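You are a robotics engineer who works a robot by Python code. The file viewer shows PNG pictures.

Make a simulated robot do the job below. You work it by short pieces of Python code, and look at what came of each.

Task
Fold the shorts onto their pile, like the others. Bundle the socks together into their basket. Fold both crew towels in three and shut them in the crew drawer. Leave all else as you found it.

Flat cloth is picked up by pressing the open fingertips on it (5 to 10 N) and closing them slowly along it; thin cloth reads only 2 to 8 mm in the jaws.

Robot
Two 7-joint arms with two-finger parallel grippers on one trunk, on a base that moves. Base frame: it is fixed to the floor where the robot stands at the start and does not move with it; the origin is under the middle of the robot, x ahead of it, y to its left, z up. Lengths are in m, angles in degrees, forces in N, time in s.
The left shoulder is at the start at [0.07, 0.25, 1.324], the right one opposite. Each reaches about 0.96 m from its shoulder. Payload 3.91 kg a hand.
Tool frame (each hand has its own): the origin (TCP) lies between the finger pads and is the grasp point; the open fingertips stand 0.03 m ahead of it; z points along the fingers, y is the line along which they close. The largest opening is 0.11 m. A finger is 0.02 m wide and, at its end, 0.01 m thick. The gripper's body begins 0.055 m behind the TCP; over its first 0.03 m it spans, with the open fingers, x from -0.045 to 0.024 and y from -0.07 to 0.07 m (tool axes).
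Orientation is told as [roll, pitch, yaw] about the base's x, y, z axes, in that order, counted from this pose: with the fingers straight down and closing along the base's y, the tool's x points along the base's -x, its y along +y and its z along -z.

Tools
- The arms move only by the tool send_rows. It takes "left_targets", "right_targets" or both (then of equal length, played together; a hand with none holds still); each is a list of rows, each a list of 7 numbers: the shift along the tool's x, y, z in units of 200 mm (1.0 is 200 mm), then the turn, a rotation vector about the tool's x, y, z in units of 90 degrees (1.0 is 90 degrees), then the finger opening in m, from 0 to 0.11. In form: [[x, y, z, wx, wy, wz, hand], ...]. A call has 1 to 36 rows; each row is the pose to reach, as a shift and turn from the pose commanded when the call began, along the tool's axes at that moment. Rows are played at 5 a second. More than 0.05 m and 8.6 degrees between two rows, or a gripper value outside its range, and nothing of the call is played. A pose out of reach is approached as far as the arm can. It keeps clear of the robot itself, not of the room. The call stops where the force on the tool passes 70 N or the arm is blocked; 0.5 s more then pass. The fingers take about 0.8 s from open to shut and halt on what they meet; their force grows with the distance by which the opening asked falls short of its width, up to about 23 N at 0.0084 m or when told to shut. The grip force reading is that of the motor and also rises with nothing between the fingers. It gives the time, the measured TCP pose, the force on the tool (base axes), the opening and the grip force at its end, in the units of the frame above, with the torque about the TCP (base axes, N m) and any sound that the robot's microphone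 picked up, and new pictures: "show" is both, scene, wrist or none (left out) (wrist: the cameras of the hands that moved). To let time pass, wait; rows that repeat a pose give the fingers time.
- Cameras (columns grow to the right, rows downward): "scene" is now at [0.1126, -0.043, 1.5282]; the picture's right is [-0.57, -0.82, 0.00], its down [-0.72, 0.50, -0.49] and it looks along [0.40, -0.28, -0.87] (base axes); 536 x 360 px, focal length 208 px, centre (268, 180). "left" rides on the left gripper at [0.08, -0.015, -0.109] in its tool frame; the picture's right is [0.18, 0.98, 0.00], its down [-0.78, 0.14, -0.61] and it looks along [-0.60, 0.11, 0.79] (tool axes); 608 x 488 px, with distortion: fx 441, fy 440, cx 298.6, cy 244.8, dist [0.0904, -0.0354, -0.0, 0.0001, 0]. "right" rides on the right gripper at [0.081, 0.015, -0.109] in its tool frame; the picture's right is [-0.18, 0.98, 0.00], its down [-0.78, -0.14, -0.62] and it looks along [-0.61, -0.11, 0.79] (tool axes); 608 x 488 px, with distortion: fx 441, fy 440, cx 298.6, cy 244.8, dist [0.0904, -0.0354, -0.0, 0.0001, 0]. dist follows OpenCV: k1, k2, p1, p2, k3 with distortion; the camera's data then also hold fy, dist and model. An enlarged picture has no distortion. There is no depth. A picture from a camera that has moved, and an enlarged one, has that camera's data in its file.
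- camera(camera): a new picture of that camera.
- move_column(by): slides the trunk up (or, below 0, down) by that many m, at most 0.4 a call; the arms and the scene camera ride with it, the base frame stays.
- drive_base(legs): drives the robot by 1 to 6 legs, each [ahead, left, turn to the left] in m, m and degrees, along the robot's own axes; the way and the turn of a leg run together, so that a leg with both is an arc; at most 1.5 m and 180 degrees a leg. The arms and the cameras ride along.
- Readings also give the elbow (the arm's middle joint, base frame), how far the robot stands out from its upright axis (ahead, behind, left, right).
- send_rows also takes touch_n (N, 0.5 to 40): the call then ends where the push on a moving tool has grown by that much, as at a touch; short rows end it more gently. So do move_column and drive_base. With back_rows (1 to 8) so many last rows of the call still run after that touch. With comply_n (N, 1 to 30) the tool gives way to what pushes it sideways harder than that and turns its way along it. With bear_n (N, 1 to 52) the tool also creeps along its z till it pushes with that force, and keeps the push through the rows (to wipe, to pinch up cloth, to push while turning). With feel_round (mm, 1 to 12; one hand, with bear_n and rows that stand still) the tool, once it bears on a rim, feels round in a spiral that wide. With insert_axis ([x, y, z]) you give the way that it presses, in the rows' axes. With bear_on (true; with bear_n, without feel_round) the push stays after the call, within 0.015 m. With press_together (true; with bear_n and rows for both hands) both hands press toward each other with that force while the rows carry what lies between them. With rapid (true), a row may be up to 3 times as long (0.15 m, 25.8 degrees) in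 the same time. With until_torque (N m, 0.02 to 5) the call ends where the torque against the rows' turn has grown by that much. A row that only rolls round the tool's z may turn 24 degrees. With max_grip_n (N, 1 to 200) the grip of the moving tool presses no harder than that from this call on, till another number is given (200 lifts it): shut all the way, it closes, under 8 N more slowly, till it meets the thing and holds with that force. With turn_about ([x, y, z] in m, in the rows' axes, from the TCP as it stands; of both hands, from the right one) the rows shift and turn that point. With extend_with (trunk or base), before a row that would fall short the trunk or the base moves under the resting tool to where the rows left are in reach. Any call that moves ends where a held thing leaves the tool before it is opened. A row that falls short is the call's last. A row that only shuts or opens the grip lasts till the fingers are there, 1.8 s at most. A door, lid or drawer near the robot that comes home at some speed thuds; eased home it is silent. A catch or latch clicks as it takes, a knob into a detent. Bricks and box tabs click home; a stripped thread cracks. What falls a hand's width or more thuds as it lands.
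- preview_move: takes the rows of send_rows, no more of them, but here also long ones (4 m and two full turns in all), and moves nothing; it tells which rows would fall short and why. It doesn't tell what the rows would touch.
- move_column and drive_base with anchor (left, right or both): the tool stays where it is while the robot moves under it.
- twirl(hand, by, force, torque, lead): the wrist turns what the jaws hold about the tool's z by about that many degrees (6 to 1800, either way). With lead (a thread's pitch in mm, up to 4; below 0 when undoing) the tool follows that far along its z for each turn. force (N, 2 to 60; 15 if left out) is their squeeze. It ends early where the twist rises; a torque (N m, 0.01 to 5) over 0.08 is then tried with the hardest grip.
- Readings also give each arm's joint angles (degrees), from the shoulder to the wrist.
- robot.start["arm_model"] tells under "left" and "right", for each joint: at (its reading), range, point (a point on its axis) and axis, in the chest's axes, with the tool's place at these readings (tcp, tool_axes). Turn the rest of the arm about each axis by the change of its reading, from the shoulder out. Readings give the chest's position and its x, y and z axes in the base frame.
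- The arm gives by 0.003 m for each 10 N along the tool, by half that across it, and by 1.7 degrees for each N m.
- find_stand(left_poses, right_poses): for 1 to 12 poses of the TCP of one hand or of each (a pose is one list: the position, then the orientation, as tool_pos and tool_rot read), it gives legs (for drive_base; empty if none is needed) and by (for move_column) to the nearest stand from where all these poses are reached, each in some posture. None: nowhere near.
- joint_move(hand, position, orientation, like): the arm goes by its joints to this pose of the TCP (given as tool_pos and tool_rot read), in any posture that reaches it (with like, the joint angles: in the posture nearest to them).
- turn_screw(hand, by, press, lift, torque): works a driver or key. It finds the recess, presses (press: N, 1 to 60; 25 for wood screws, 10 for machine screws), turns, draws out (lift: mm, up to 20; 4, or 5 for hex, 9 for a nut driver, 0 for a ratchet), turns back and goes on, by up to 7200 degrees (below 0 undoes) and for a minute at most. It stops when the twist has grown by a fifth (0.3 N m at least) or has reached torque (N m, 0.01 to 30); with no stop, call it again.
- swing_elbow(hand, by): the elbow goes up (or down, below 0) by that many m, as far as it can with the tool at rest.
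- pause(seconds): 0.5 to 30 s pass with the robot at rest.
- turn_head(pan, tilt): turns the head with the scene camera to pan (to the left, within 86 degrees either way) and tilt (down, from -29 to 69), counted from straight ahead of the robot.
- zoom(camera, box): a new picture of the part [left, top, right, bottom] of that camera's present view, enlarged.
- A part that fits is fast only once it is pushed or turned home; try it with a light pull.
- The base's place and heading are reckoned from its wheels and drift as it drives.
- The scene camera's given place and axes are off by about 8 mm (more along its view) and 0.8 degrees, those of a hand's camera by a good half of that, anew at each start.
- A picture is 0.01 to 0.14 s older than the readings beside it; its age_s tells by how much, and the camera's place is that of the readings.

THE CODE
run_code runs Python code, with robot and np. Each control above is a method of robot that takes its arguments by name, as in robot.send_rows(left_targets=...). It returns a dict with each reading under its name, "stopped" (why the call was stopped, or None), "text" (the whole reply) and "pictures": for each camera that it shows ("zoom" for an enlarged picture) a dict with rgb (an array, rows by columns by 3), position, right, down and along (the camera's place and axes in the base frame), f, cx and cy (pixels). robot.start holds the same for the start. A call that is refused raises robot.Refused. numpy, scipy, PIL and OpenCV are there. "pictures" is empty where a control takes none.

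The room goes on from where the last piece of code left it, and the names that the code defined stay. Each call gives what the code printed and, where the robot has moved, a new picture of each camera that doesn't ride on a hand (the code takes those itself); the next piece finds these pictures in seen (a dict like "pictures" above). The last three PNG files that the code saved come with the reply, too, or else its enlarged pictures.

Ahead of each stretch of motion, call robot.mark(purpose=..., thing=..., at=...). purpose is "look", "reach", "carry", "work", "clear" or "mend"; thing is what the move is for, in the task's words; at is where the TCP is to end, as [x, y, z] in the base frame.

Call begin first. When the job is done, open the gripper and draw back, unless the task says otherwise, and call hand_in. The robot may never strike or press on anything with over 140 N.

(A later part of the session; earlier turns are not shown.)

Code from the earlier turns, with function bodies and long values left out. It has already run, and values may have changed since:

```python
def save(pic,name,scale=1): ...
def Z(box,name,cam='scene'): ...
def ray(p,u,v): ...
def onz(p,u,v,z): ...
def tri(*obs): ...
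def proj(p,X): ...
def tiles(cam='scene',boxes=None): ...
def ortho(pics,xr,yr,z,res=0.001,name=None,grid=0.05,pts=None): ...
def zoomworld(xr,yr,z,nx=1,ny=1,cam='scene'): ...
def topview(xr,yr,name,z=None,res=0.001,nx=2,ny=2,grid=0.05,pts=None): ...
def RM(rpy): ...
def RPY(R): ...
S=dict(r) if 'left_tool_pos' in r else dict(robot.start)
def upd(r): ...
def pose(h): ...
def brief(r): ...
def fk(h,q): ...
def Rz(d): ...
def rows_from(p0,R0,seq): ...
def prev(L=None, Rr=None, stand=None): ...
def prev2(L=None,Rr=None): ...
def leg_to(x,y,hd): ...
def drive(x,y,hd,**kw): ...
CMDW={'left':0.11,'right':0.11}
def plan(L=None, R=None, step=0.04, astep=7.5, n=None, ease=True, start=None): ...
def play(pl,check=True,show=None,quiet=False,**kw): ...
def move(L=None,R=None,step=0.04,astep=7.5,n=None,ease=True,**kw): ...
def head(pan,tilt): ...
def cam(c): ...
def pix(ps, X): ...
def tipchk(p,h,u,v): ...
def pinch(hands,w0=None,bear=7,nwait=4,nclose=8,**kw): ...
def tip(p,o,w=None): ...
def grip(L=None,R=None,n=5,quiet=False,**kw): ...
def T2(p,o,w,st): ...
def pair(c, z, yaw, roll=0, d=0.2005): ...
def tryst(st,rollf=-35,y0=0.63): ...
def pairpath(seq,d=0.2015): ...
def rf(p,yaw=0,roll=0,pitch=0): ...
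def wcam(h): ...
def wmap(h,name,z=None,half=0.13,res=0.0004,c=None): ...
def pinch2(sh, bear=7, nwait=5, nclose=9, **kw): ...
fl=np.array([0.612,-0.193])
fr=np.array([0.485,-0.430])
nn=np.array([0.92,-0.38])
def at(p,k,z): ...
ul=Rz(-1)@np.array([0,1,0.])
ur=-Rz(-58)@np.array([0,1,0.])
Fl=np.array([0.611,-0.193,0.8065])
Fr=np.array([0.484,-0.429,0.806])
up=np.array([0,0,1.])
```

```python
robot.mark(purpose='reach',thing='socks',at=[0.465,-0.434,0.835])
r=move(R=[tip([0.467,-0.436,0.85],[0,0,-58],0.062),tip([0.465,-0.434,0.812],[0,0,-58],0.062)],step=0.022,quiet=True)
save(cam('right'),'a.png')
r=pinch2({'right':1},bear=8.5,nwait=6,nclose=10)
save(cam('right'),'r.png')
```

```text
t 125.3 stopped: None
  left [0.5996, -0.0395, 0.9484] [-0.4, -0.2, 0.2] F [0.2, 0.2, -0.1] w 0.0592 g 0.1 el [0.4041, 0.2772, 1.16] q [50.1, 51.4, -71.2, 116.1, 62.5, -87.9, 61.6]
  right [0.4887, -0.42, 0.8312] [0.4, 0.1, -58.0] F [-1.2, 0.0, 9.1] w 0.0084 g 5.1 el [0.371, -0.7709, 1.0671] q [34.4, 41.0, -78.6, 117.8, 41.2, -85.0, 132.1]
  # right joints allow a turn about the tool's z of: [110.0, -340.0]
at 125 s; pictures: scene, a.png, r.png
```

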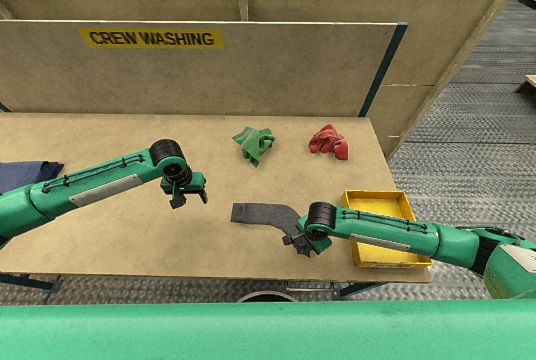

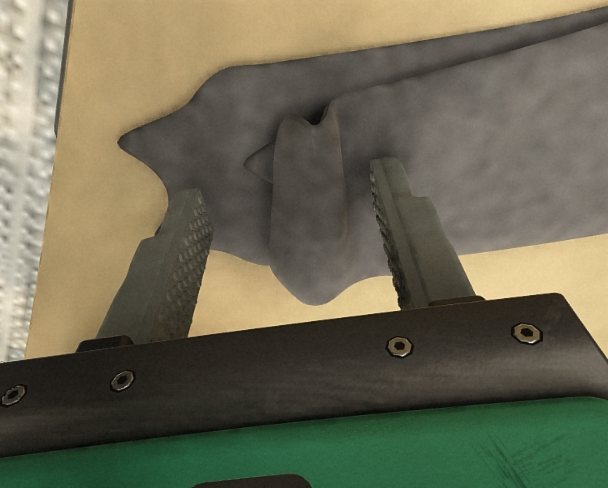

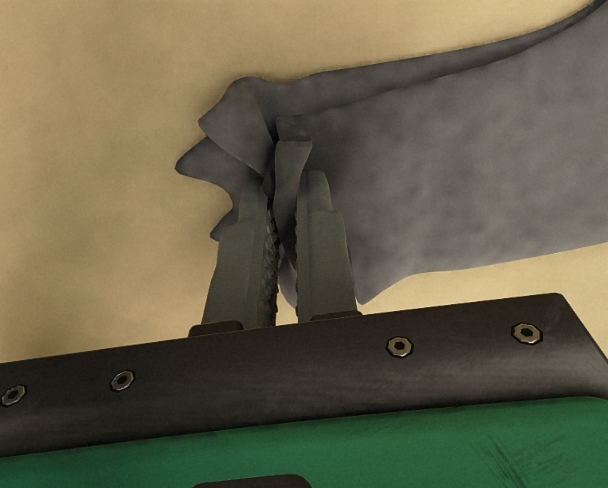

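```python
robot.mark(purpose='work',thing='socks',at=[0.606,-0.235,0.85])
r=move(R=[tip([0.505,-0.41,0.85],[0,0,-56],0),tip([0.56,-0.375,0.898],[0,0,-42],0),tip([0.598,-0.32,0.898],[-3,0,-20],0),tip([0.606,-0.262,0.858],[-6,0,-5],0),tip([0.606,-0.238,0.826],[-8,0,-1],0)],step=0.022,astep=6)
save(cam('right'),'r.png');M8=topview((0.35,0.9),(-0.65,0.0),'m1.png',res=0.0007,nx=1,ny=2)
```

```text
t 129.3 stopped: None
  left [0.5997, -0.0391, 0.9481] [-0.4, -0.1, 0.2] F [0.0, 0.3, -0.1] w 0.0592 g 0.0 el [0.4041, 0.2772, 1.16] q [50.1, 51.5, -71.2, 116.3, 62.5, -88.0, 61.7]
  right [0.6067, -0.2333, 0.8511] [-8.4, 0.3, -1.1] F [0.2, -0.2, 0.5] w 0.0077 g 3.8 el [0.5149, -0.5629, 1.0909] q [54.1, 8.3, -88.3, 85.8, 53.3, -92.3, 79.6]
  # right joints allow a turn about the tool's z of: [130.0, -260.0]
at 129 s; pictures: scene, r.png, m1.png
```

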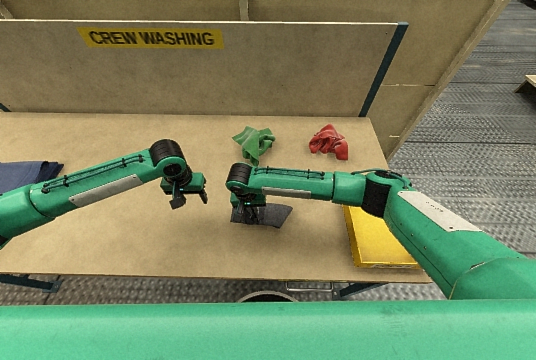

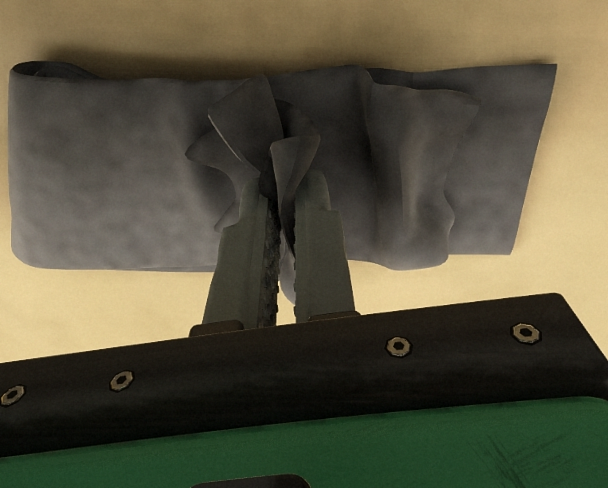

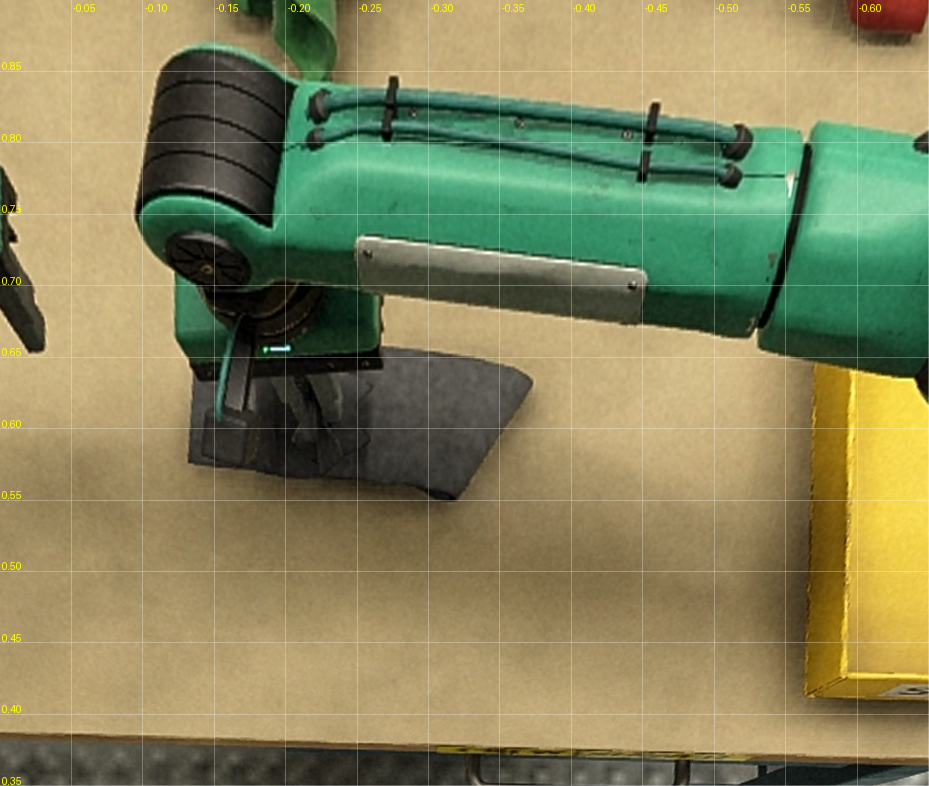

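```python
robot.mark(purpose='reach',thing='socks',at=[0.597,-0.318,0.845])
r=move(R=[tip([0.606,-0.236,0.822],[-8,0,-1],0.01),tip([0.606,-0.226,0.826],[-8,0,-1],0.04),tip([0.605,-0.228,0.865],[-4,0,-3],0.045),tip([0.60,-0.29,0.872],[0,0,-10],0.045),tip([0.597,-0.318,0.845],[0,0,-14],0.045)],step=0.018)
a=wmap('right','r.png',z=0.808);M8=topview((0.35,0.9),(-0.65,0.0),'m1.png',res=0.0007,nx=1,ny=2)
```

```text
t 132.1 stopped: None
  left [0.5998, -0.0392, 0.948] [-0.4, -0.1, 0.2] F [0.1, 0.6, -0.1] w 0.0592 g 0.1 el [0.4029, 0.2781, 1.159] q [50.1, 51.5, -71.2, 116.4, 62.5, -88.0, 61.7]
  right [0.5967, -0.3176, 0.8752] [0.0, 0.0, -14.0] F [0.0, 0.0, 0.2] w 0.0455 g 0.1 el [0.4819, -0.6712, 1.0909] q [51.0, 24.3, -82.3, 101.6, 53.5, -88.0, 89.0]
  # right joints allow a turn about the tool's z of: [130.0, -280.0]
at 132 s; pictures: scene, r.png, m1.png
```

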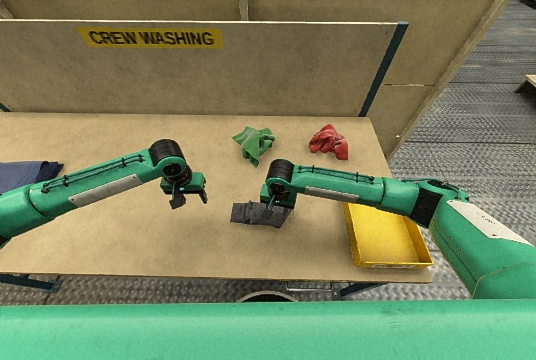

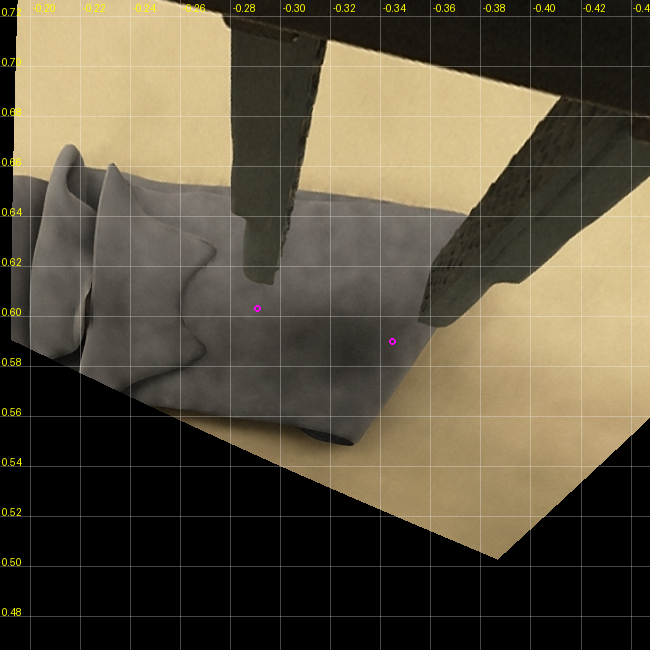

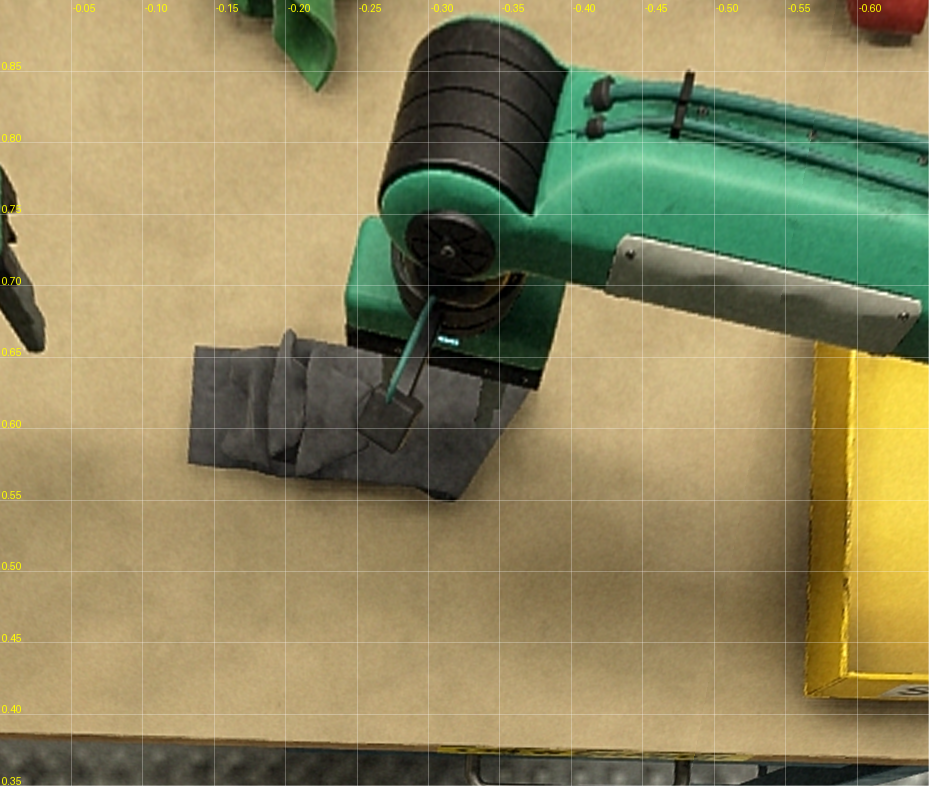

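```python
robot.mark(purpose='reach',thing='socks',at=[0.598,-0.347,0.838])
r=move(L=[tip([0.66,0.08,0.94],[0,0,0],0.06)],R=[tip([0.598,-0.347,0.811],[0,0,-28],0.042)],step=0.025,quiet=True)
r=pinch2({'right':1},bear=7,nwait=5,nclose=8)
save(cam('right'),'r.png')
```

```text
t 142.6 stopped: None
  left [0.6603, 0.0786, 0.9703] [0.0, 0.0, 0.2] F [0.2, 0.3, 0.0] w 0.0592 g 0.0 el [0.374, 0.314, 1.2019] q [53.4, 60.2, -67.7, 105.4, 70.3, -84.8, 43.1]
  right [0.6067, -0.3312, 0.8353] [0.1, -0.1, -27.9] F [-0.7, -1.4, 6.9] w 0.0077 g 5.9 el [0.4632, -0.6719, 1.0699] q [46.5, 24.5, -80.1, 96.7, 49.8, -85.1, 97.9]
  # right joints allow a turn about the tool's z of: [120.0, -290.0]
at 143 s; pictures: scene, r.png
```

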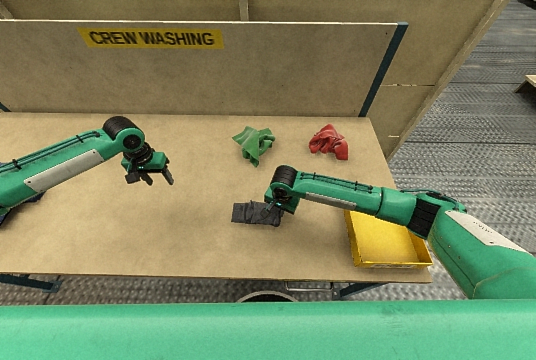

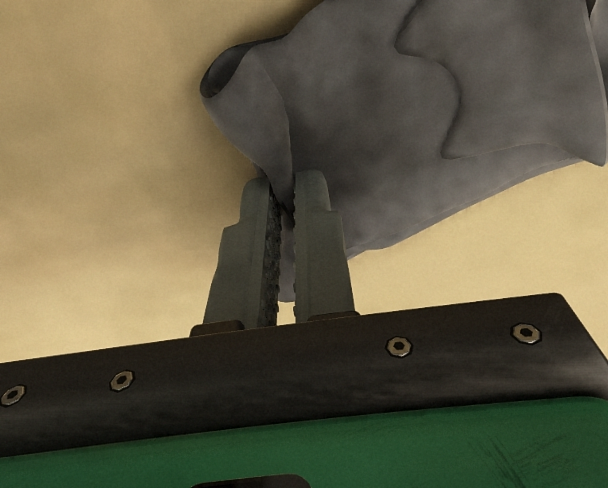

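```python
robot.mark(purpose='work',thing='socks',at=[0.613,-0.16,0.865])
r=move(R=[tip([0.607,-0.315,0.85],[0,0,-22],0),tip([0.609,-0.26,0.878],[-6,0,-5],0),tip([0.612,-0.20,0.868],[-16,0,10],0),tip([0.613,-0.172,0.84],[-25,0,18],0)],step=0.018,astep=6)
save(cam('right'),'r.png',1.5);M8=topview((0.35,0.9),(-0.65,0.0),'m1.png',res=0.0007,nx=1,ny=2)
```

```text
t 145.9 stopped: None
  left [0.6605, 0.0787, 0.9701] [0.0, 0.0, 0.2] F [0.4, 0.2, -0.2] w 0.0592 g 0.1 el [0.3749, 0.314, 1.202] q [53.5, 60.2, -67.7, 105.6, 70.3, -85.0, 43.3]
  right [0.6091, -0.1605, 0.865] [-24.9, 0.1, 17.8] F [0.4, 0.0, 0.6] w 0.007 g 4.7 el [0.528, -0.4451, 1.12] q [59.1, -8.7, -97.0, 71.3, 51.3, -101.8, 66.4]
  # right joints allow a turn about the tool's z of: [120.0, -240.0]
at 146 s; pictures: scene, r.png, m1.png
```

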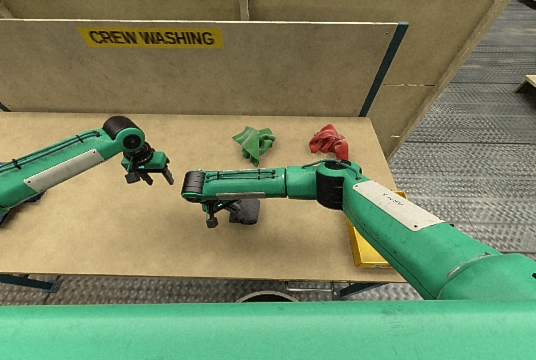

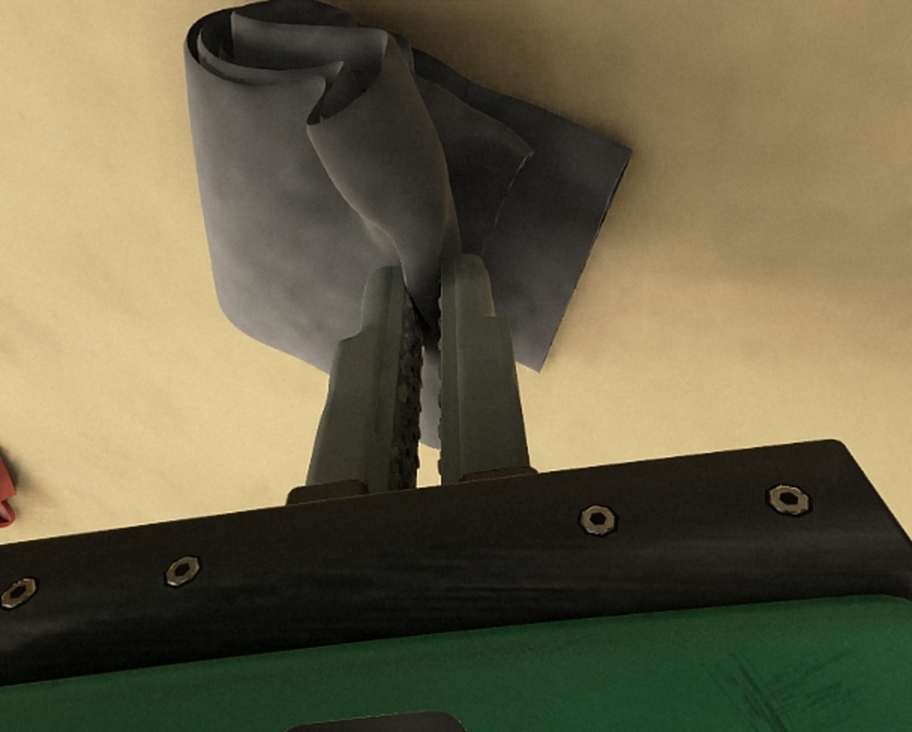

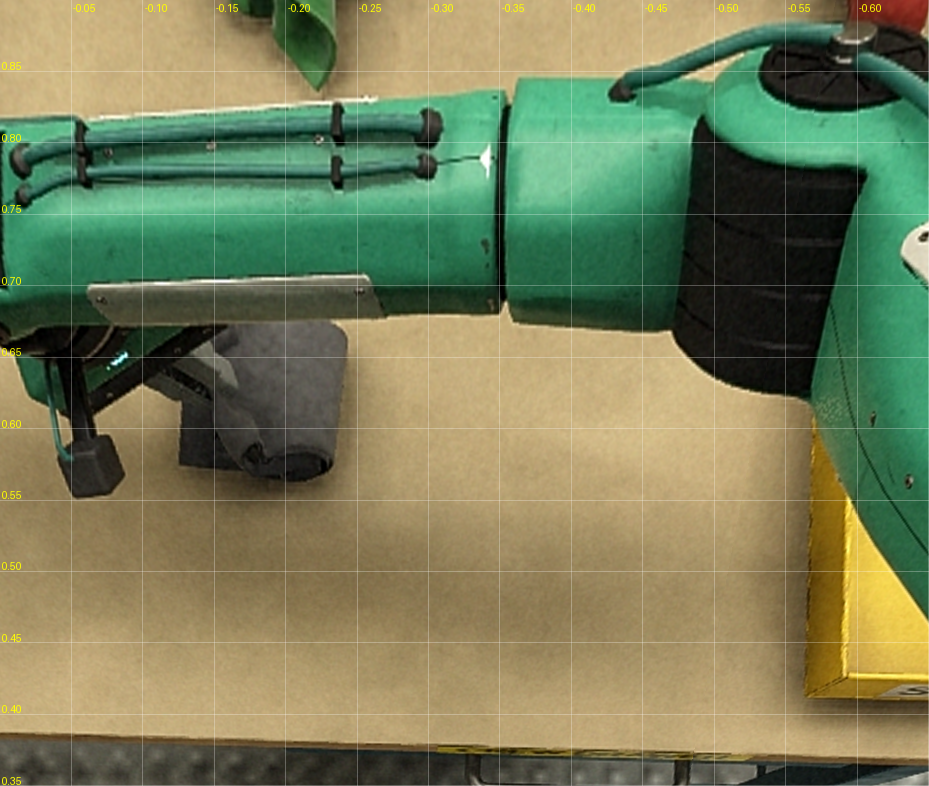

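```python
r=move(R=[tip([0.613,-0.160,0.824],[-36,0,18],0)],step=0.012,astep=5,quiet=True)
robot.mark(purpose='reach',thing='socks',at=[0.61,-0.20,0.90])
r=move(R=[tip([0.612,-0.154,0.828],[-36,0,18],0.03),tip([0.607,-0.138,0.855],[-28,0,22],0.045),tip([0.608,-0.165,0.885],[-10,0,55],0.09),tip([0.61,-0.2,0.875],[0,0,88],0.11)],step=0.02,astep=7)
a=wmap('right','r.png',z=0.815);M8=topview((0.35,0.9),(-0.85,0.0),'m1.png',res=0.0008,nx=1,ny=2)
```

```text
t 150.6 stopped: None
  left [0.6605, 0.0787, 0.97] [0.0, 0.0, 0.2] F [0.1, 0.2, 0.0] w 0.0592 g 0.1 el [0.374, 0.314, 1.202] q [53.4, 60.2, -67.7, 105.5, 70.3, -84.8, 43.2]
  right [0.6101, -0.2003, 0.9042] [0.1, 0.2, 88.3] F [-0.1, 0.2, 0.3] w 0.1088 g 0.1 el [0.5579, -0.5619, 1.166] q [67.0, 8.2, -97.1, 90.3, 66.8, -80.5, -3.1]
  # right joints allow a turn about the tool's z of: [210.0, -170.0]
at 151 s; pictures: scene, r.png, m1.png
```

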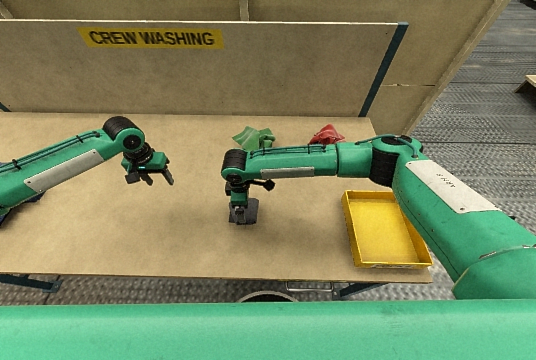

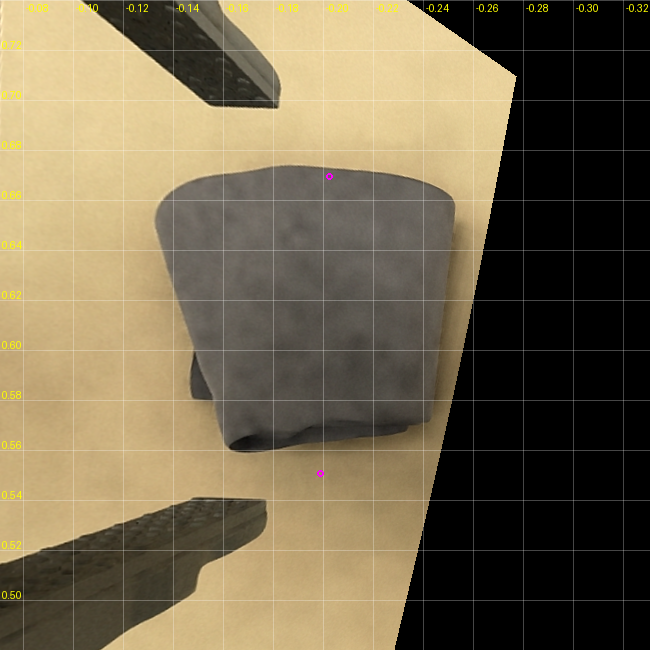

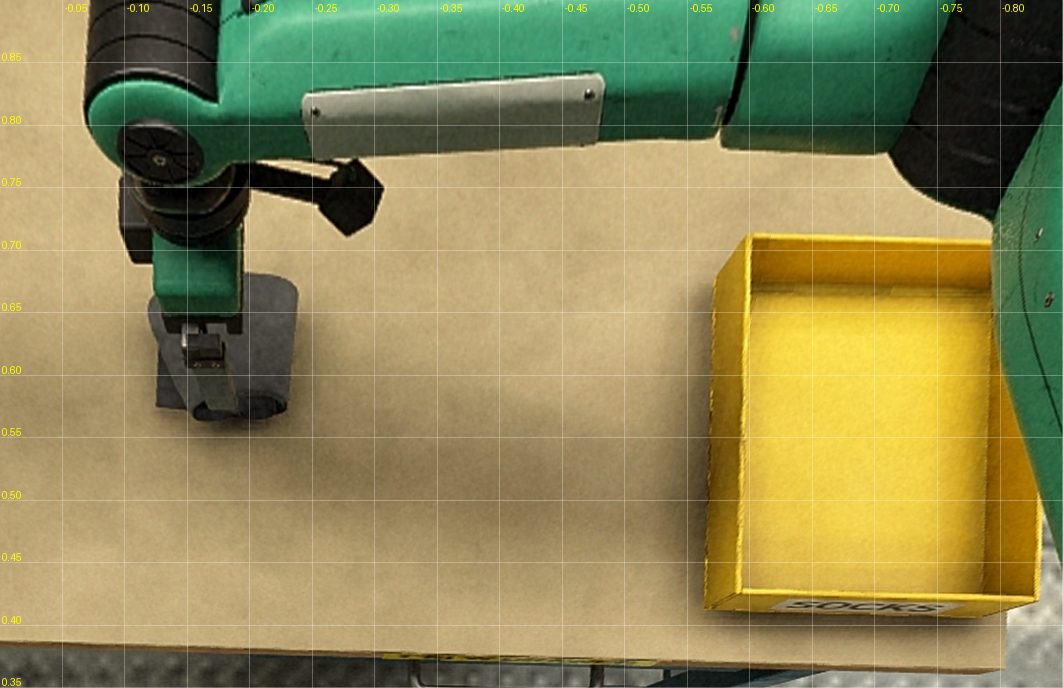

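```python
r=move(R=[tip([0.616,-0.197,0.84],[0,0,89],0.11),tip([0.616,-0.197,0.803],[0,0,89],0.11)],step=0.018,quiet=True)
print(S['right_ft_force'])
r=upd(robot.send_rows(right_targets=[[0,0,0.0005*(i%2),0,0,0,float(w)] for i,w in enumerate(np.linspace(0.102,0.0,13))],max_grip_n=10)); CMDW['right']=0; brief(r)
save(cam('right'),'r.png',1.5)
```

```text
[0.1, 0.4, 0.3]
t 160.2 stopped: None
  left [0.6605, 0.0787, 0.9701] [0.0, 0.0, 0.2] F [0.2, 0.1, 0.4] w 0.0592 g 0.0 el [0.374, 0.314, 1.202] q [53.4, 60.2, -67.7, 105.5, 70.3, -84.8, 43.2]
  right [0.6157, -0.1968, 0.834] [-0.2, 0.0, 88.7] F [0.0, 0.4, 1.1] w 0.0206 g 8.6 el [0.542, -0.5469, 1.1311] q [61.5, 6.0, -99.5, 81.9, 62.3, -74.9, -7.0]
  # right joints allow a turn about the tool's z of: [210.0, -170.0]
at 160 s; pictures: scene, r.png
```

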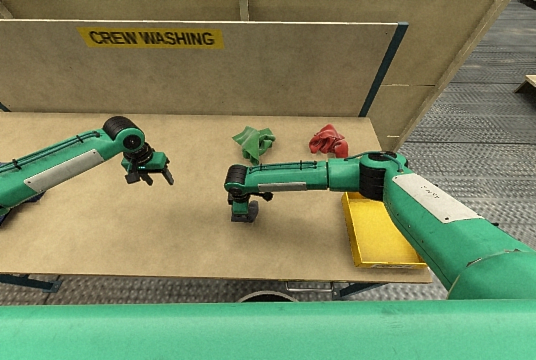

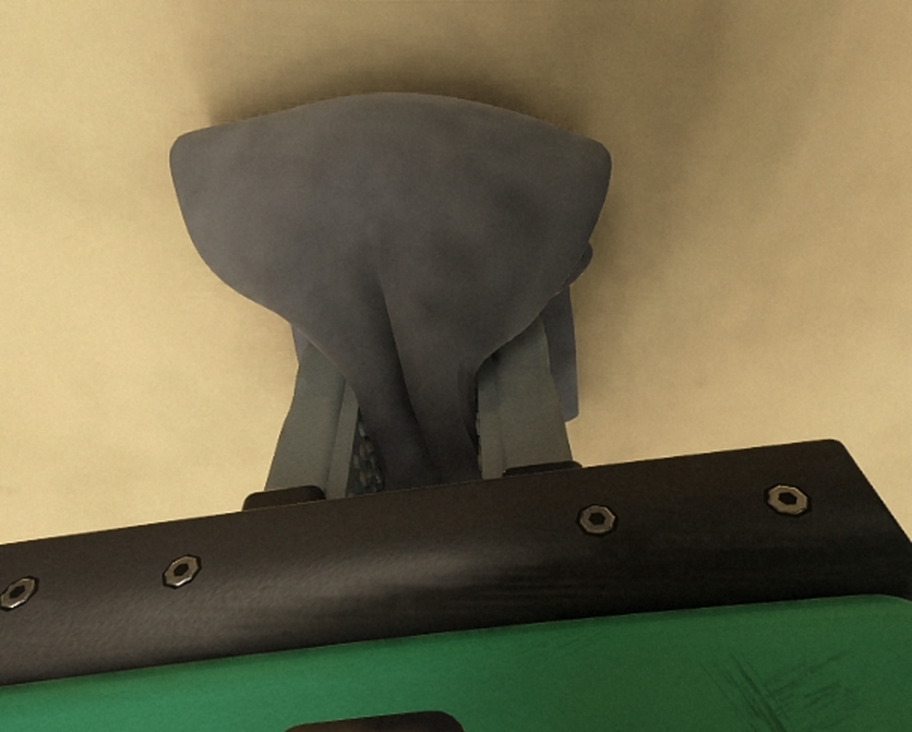

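```python
robot.mark(purpose='carry',thing='socks',at=[0.54,-0.685,0.845])
r=move(R=[tip([0.612,-0.22,0.87],[0,0,89],0),tip([0.59,-0.38,0.945],[0,0,89],0)],step=0.025)
save(cam('right'),'r.png');z=Z([260,150,370,240],'z1.png'); save(z,'z1.png',2)
```

```text
t 163.1 stopped: None
  left [0.6605, 0.0786, 0.97] [0.1, 0.0, 0.2] F [0.1, 0.1, 0.0] w 0.0592 g 0.2 el [0.374, 0.3151, 1.202] q [53.4, 60.3, -67.7, 105.5, 70.4, -84.8, 43.1]
  right [0.5912, -0.3799, 0.9742] [0.0, 0.0, 89.2] F [0.2, 0.5, -0.1] w 0.0199 g 8.1 el [0.511, -0.7398, 1.2181] q [72.1, 35.4, -94.5, 115.0, 70.2, -82.8, -8.1]
  # right joints allow a turn about the tool's z of: [200.0, -170.0]
at 163 s; pictures: scene, r.png, z1.png
```

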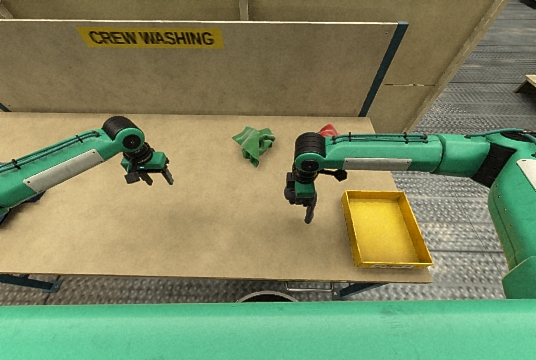

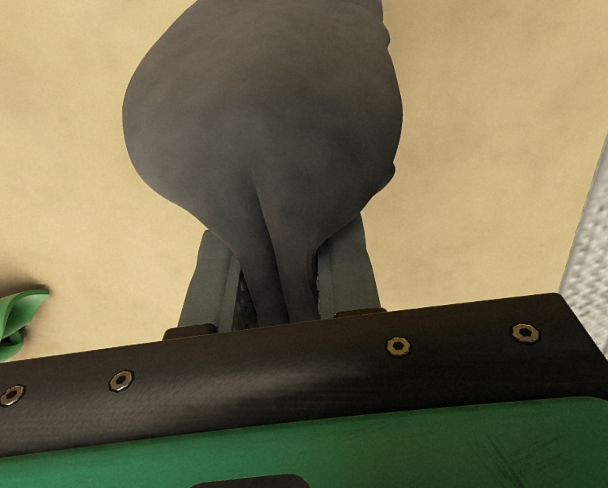

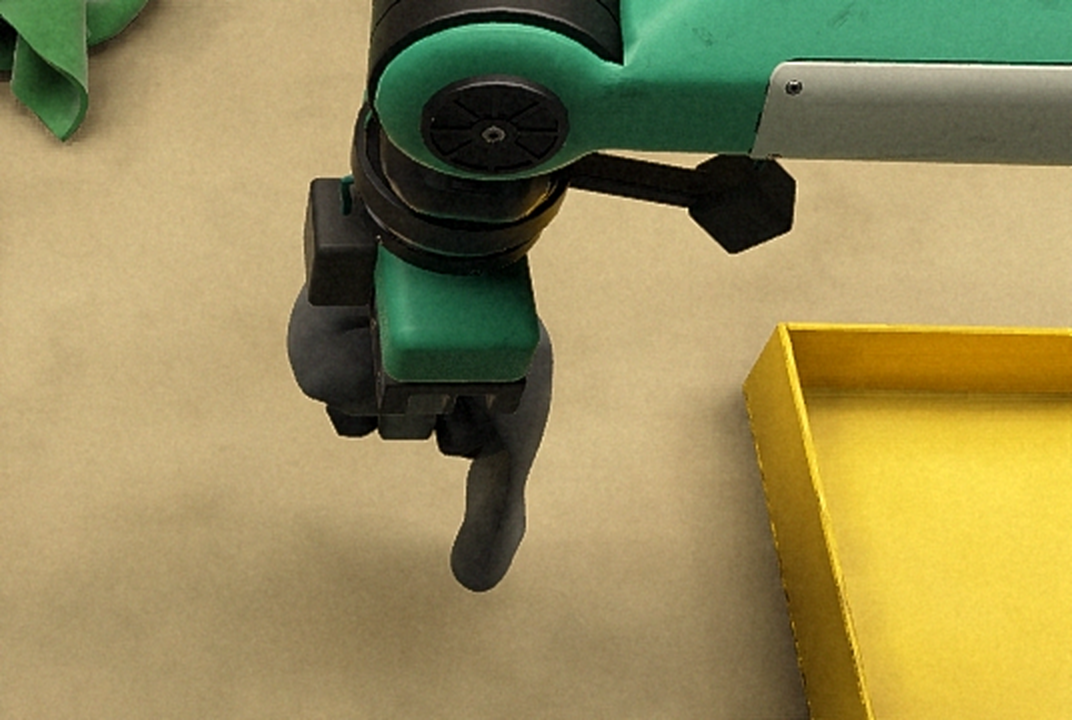

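```python
r=move(R=[tip([0.56,-0.51,0.968],[0,0,89],0),tip([0.545,-0.60,0.902],[0,0,89],0),tip([0.542,-0.648,0.865],[0,0,89],0),tip([0.54,-0.693,0.822],[0,0,89],0)],step=0.022)
save(cam('right'),'r.png');z=Z([330,170,450,280],'z1.png'); save(z,'z1.png',2)
```

```text
t 167.8 stopped: None
  left [0.6603, 0.0776, 0.9705] [0.1, 0.0, 0.2] F [0.3, 0.2, 0.0] w 0.0592 g 0.1 el [0.3741, 0.3139, 1.202] q [53.4, 60.1, -67.7, 105.3, 70.3, -84.7, 43.1]
  right [0.5393, -0.6939, 0.8519] [0.1, 0.1, 89.3] F [-0.1, 0.2, 0.1] w 0.0199 g 8.1 el [0.3091, -0.899, 1.2521] q [60.2, 72.4, -101.1, 109.7, 64.9, -57.1, -43.8]
  # right joints allow a turn about the tool's z of: [220.0, -130.0]
at 168 s; pictures: scene, r.png, z1.png
```

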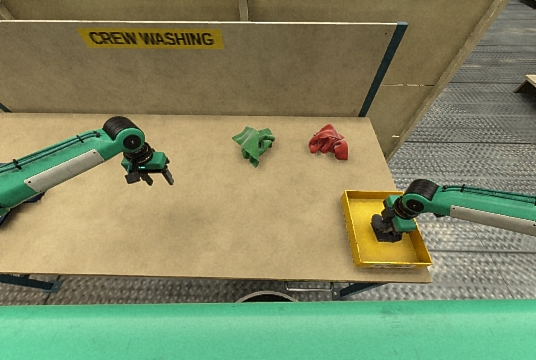

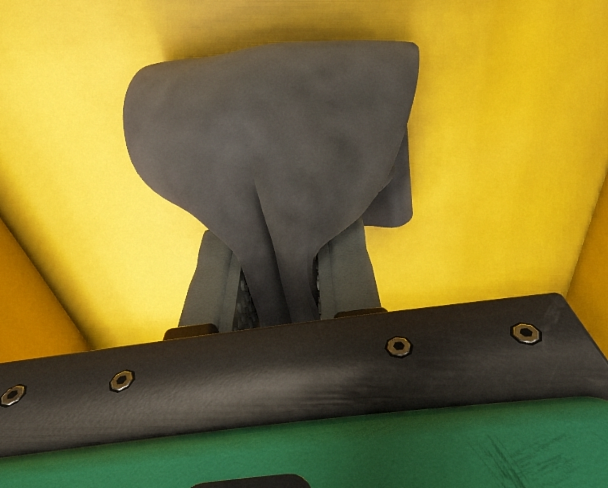

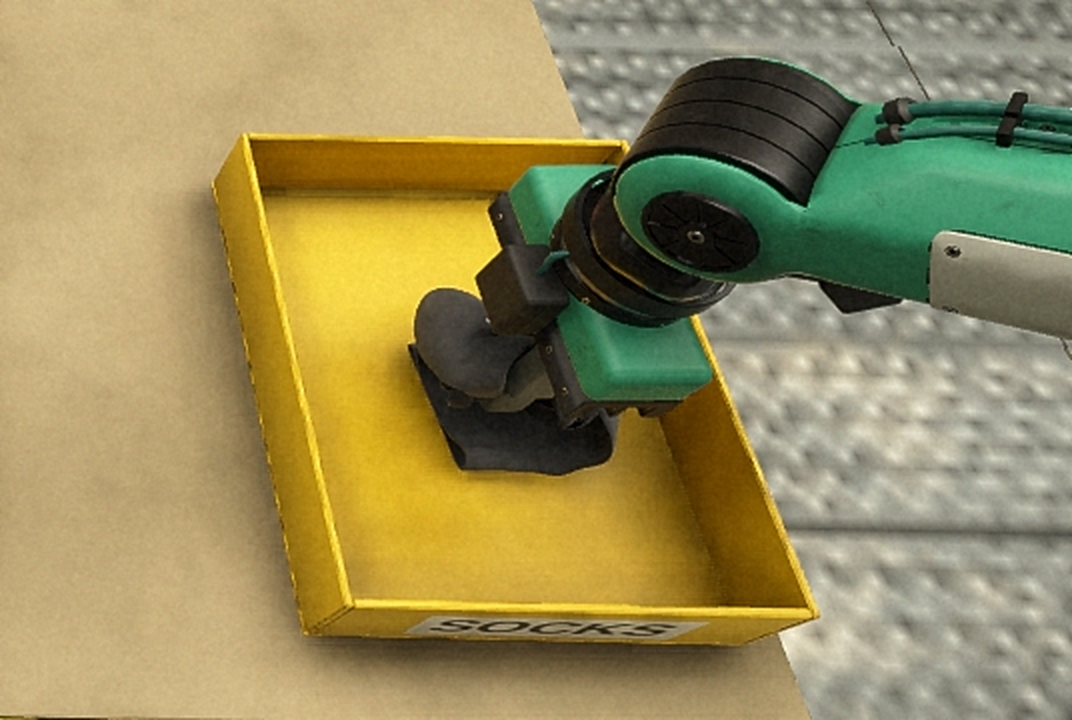

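```python
r=move(R=[tip([0.54,-0.695,0.812],[0,0,89],0)],step=0.01,quiet=True)
robot.mark(purpose='clear',thing='socks',at=[0.56,-0.56,1.0])
r=move(R=[tip([0.54,-0.695,0.814],[0,0,89],0.05),tip([0.54,-0.695,0.817],[0,0,89],0.11)],n=7,ease=False,max_grip_n=200,quiet=True)
r=move(R=[tip([0.54,-0.693,0.89],[0,0,89],0.11),tip([0.57,-0.63,0.96],[0,0,60],0.09),tip([0.66,-0.55,0.99],[0,0,20],0.07)],step=0.035)
z=Z([330,170,450,280],'z1.png'); save(z,'z1.png',2)
z=Z([222,118,286,172],'z2.png'); save(z,'z2.png',2)
z=Z([296,116,360,168],'z3.png'); save(z,'z3.png',2)
```

```text
t 173.6 stopped: None
  left [0.6601, 0.078, 0.9705] [0.1, 0.0, 0.1] F [0.3, 0.4, -0.1] w 0.0592 g 0.2 el [0.3739, 0.315, 1.2019] q [53.4, 60.3, -67.6, 105.5, 70.4, -84.9, 43.2]
  right [0.66, -0.5478, 1.0213] [-0.4, 0.0, 20.1] F [0.0, 0.3, 0.2] w 0.0711 g 0.0 el [0.4309, -0.8381, 1.2619] q [75.7, 54.4, -88.8, 109.7, 78.1, -83.1, 35.5]
  # right joints allow a turn about the tool's z of: [140.0, -200.0]
at 174 s; pictures: scene, z1.png, z2.png, z3.png
```

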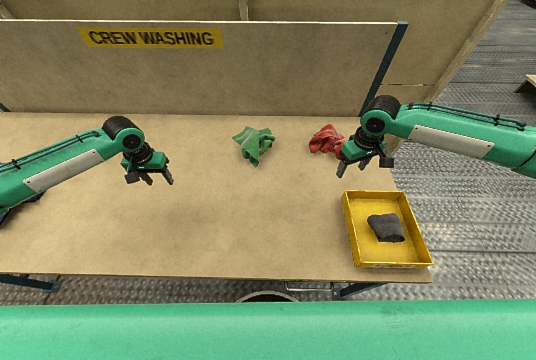

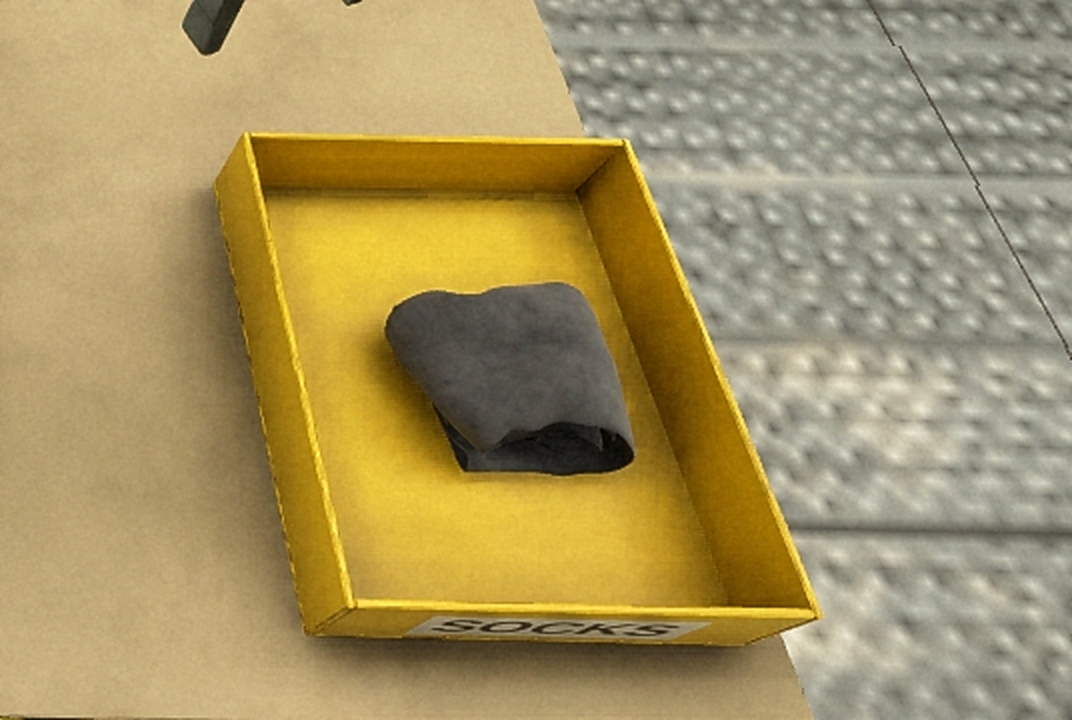

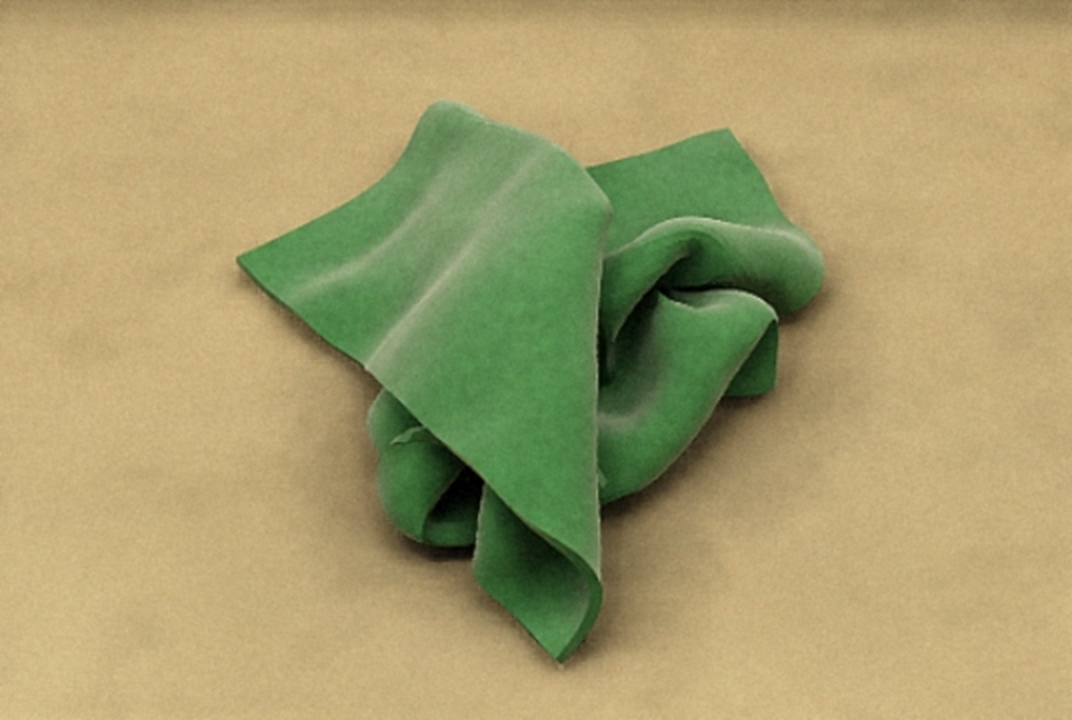

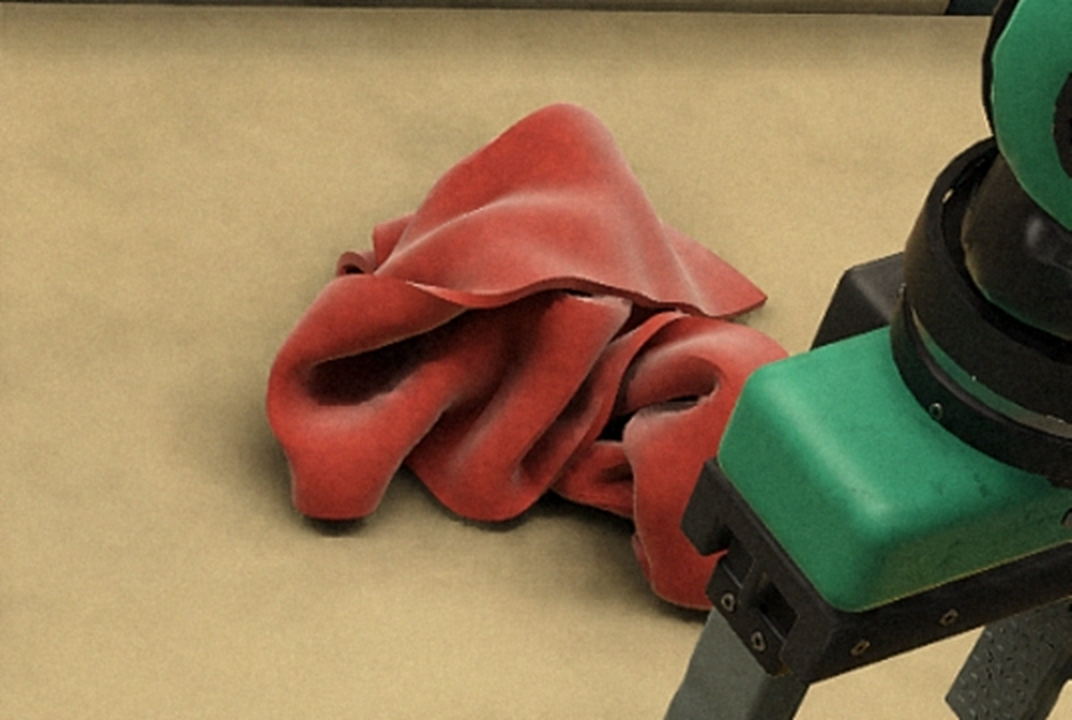

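```python
def ori(yaw,pitch=0,roll=0): return RM([roll,pitch,yaw])
for st in [(0.16,-0.2,-12,-0.1),(0.16,-0.2,-15,-0.13),(0.17,-0.17,-15,-0.13),(0.17,-0.17,-18,-0.15)]:
  for pt in(0,-12):
    L=[T2([1.0,-0.12,0.88],[0,pt,44],.04,st),T2([1.022,-0.13,0.80],[0,pt,44],.04,st)]
    Rr=[T2([0.84,-0.22,0.89],[0,0,-37],.04,st),T2([0.86,-0.215,0.80],[0,0,-37],.04,st)]
    print(st,pt,prev2(L,Rr)[:260])
```

```text
(0.16, -0.2, -12, -0.1) 0 left hand would fall short: row 2 (row 2: joint 4 at its end (1 is at the shoulder); short by 0.028 m and 0.0 degrees; the last pose is in reach with the trunk moved by -0.1 m; with extend_with the robot looks for a place from which the rows are in reach)
(0.16, -0.2, -12, -0.1) -12 every row is in reach
(0.16, -0.2, -15, -0.13) 0 every row is in reach
(0.16, -0.2, -15, -0.13) -12 every row is in reach
(0.17, -0.17, -15, -0.13) 0 every row is in reach
(0.17, -0.17, -15, -0.13) -12 every row is in reach
(0.17, -0.17, -18, -0.15) 0 every row is in reach
(0.17, -0.17, -18, -0.15) -12 every row is in reach
at 174 s; pictures: scene
```

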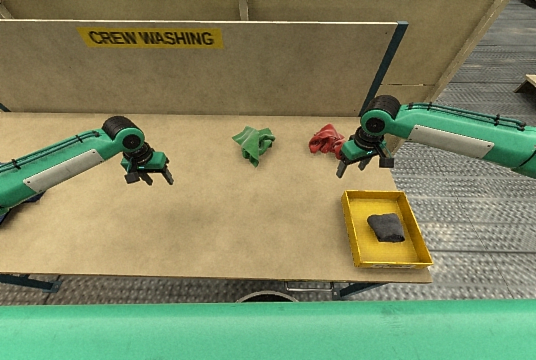

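```python
def column(by,**kw):
    r=upd(robot.move_column(by=by,**kw)); print('column',r['chest position'],r['stopped']); return r
robot.mark(purpose='reach',thing='crew towel (green)',at=[1.0,-0.12,0.92])
r=drive(0.165,-0.19,-15)
r=move(L=[tip([0.99,-0.11,1.015],[0,-4,44],0.04)],R=[tip([0.835,-0.225,1.015],[0,0,-37],0.04)],quiet=True)
if r:
    r=column(-0.13); brief(r)
Lg=wcam('left');Rg=wcam('right');save(Lg,'l.png',1.5);save(Rg,'r.png',1.5)
Zg=Z([190,110,300,200],'z1.png'); save(Zg,'z1.png',2)
```

```text
base [0.1643, -0.1855, -14.5] [0.59, 0.29, 0.67, 0.64]
column [0.1704, -0.1851, 1.1921] None
t 181.6 stopped: None
  left [0.9882, -0.1109, 0.9159] [0.1, -4.1, 44.0] F [0.4, 0.2, 0.1] w 0.0392 g 0.1 el [0.677, 0.1011, 1.0882] q [72.1, 25.7, -64.4, 55.3, 62.5, -94.0, 83.4]
  right [0.8345, -0.2247, 0.9159] [-0.3, 0.1, -36.8] F [0.1, 0.0, 0.1] w 0.0413 g 0.0 el [0.5611, -0.4789, 1.123] q [79.6, -6.7, -85.6, 54.9, 78.2, -88.7, 83.4]
at 182 s; pictures: scene, l.png, r.png, z1.png
```

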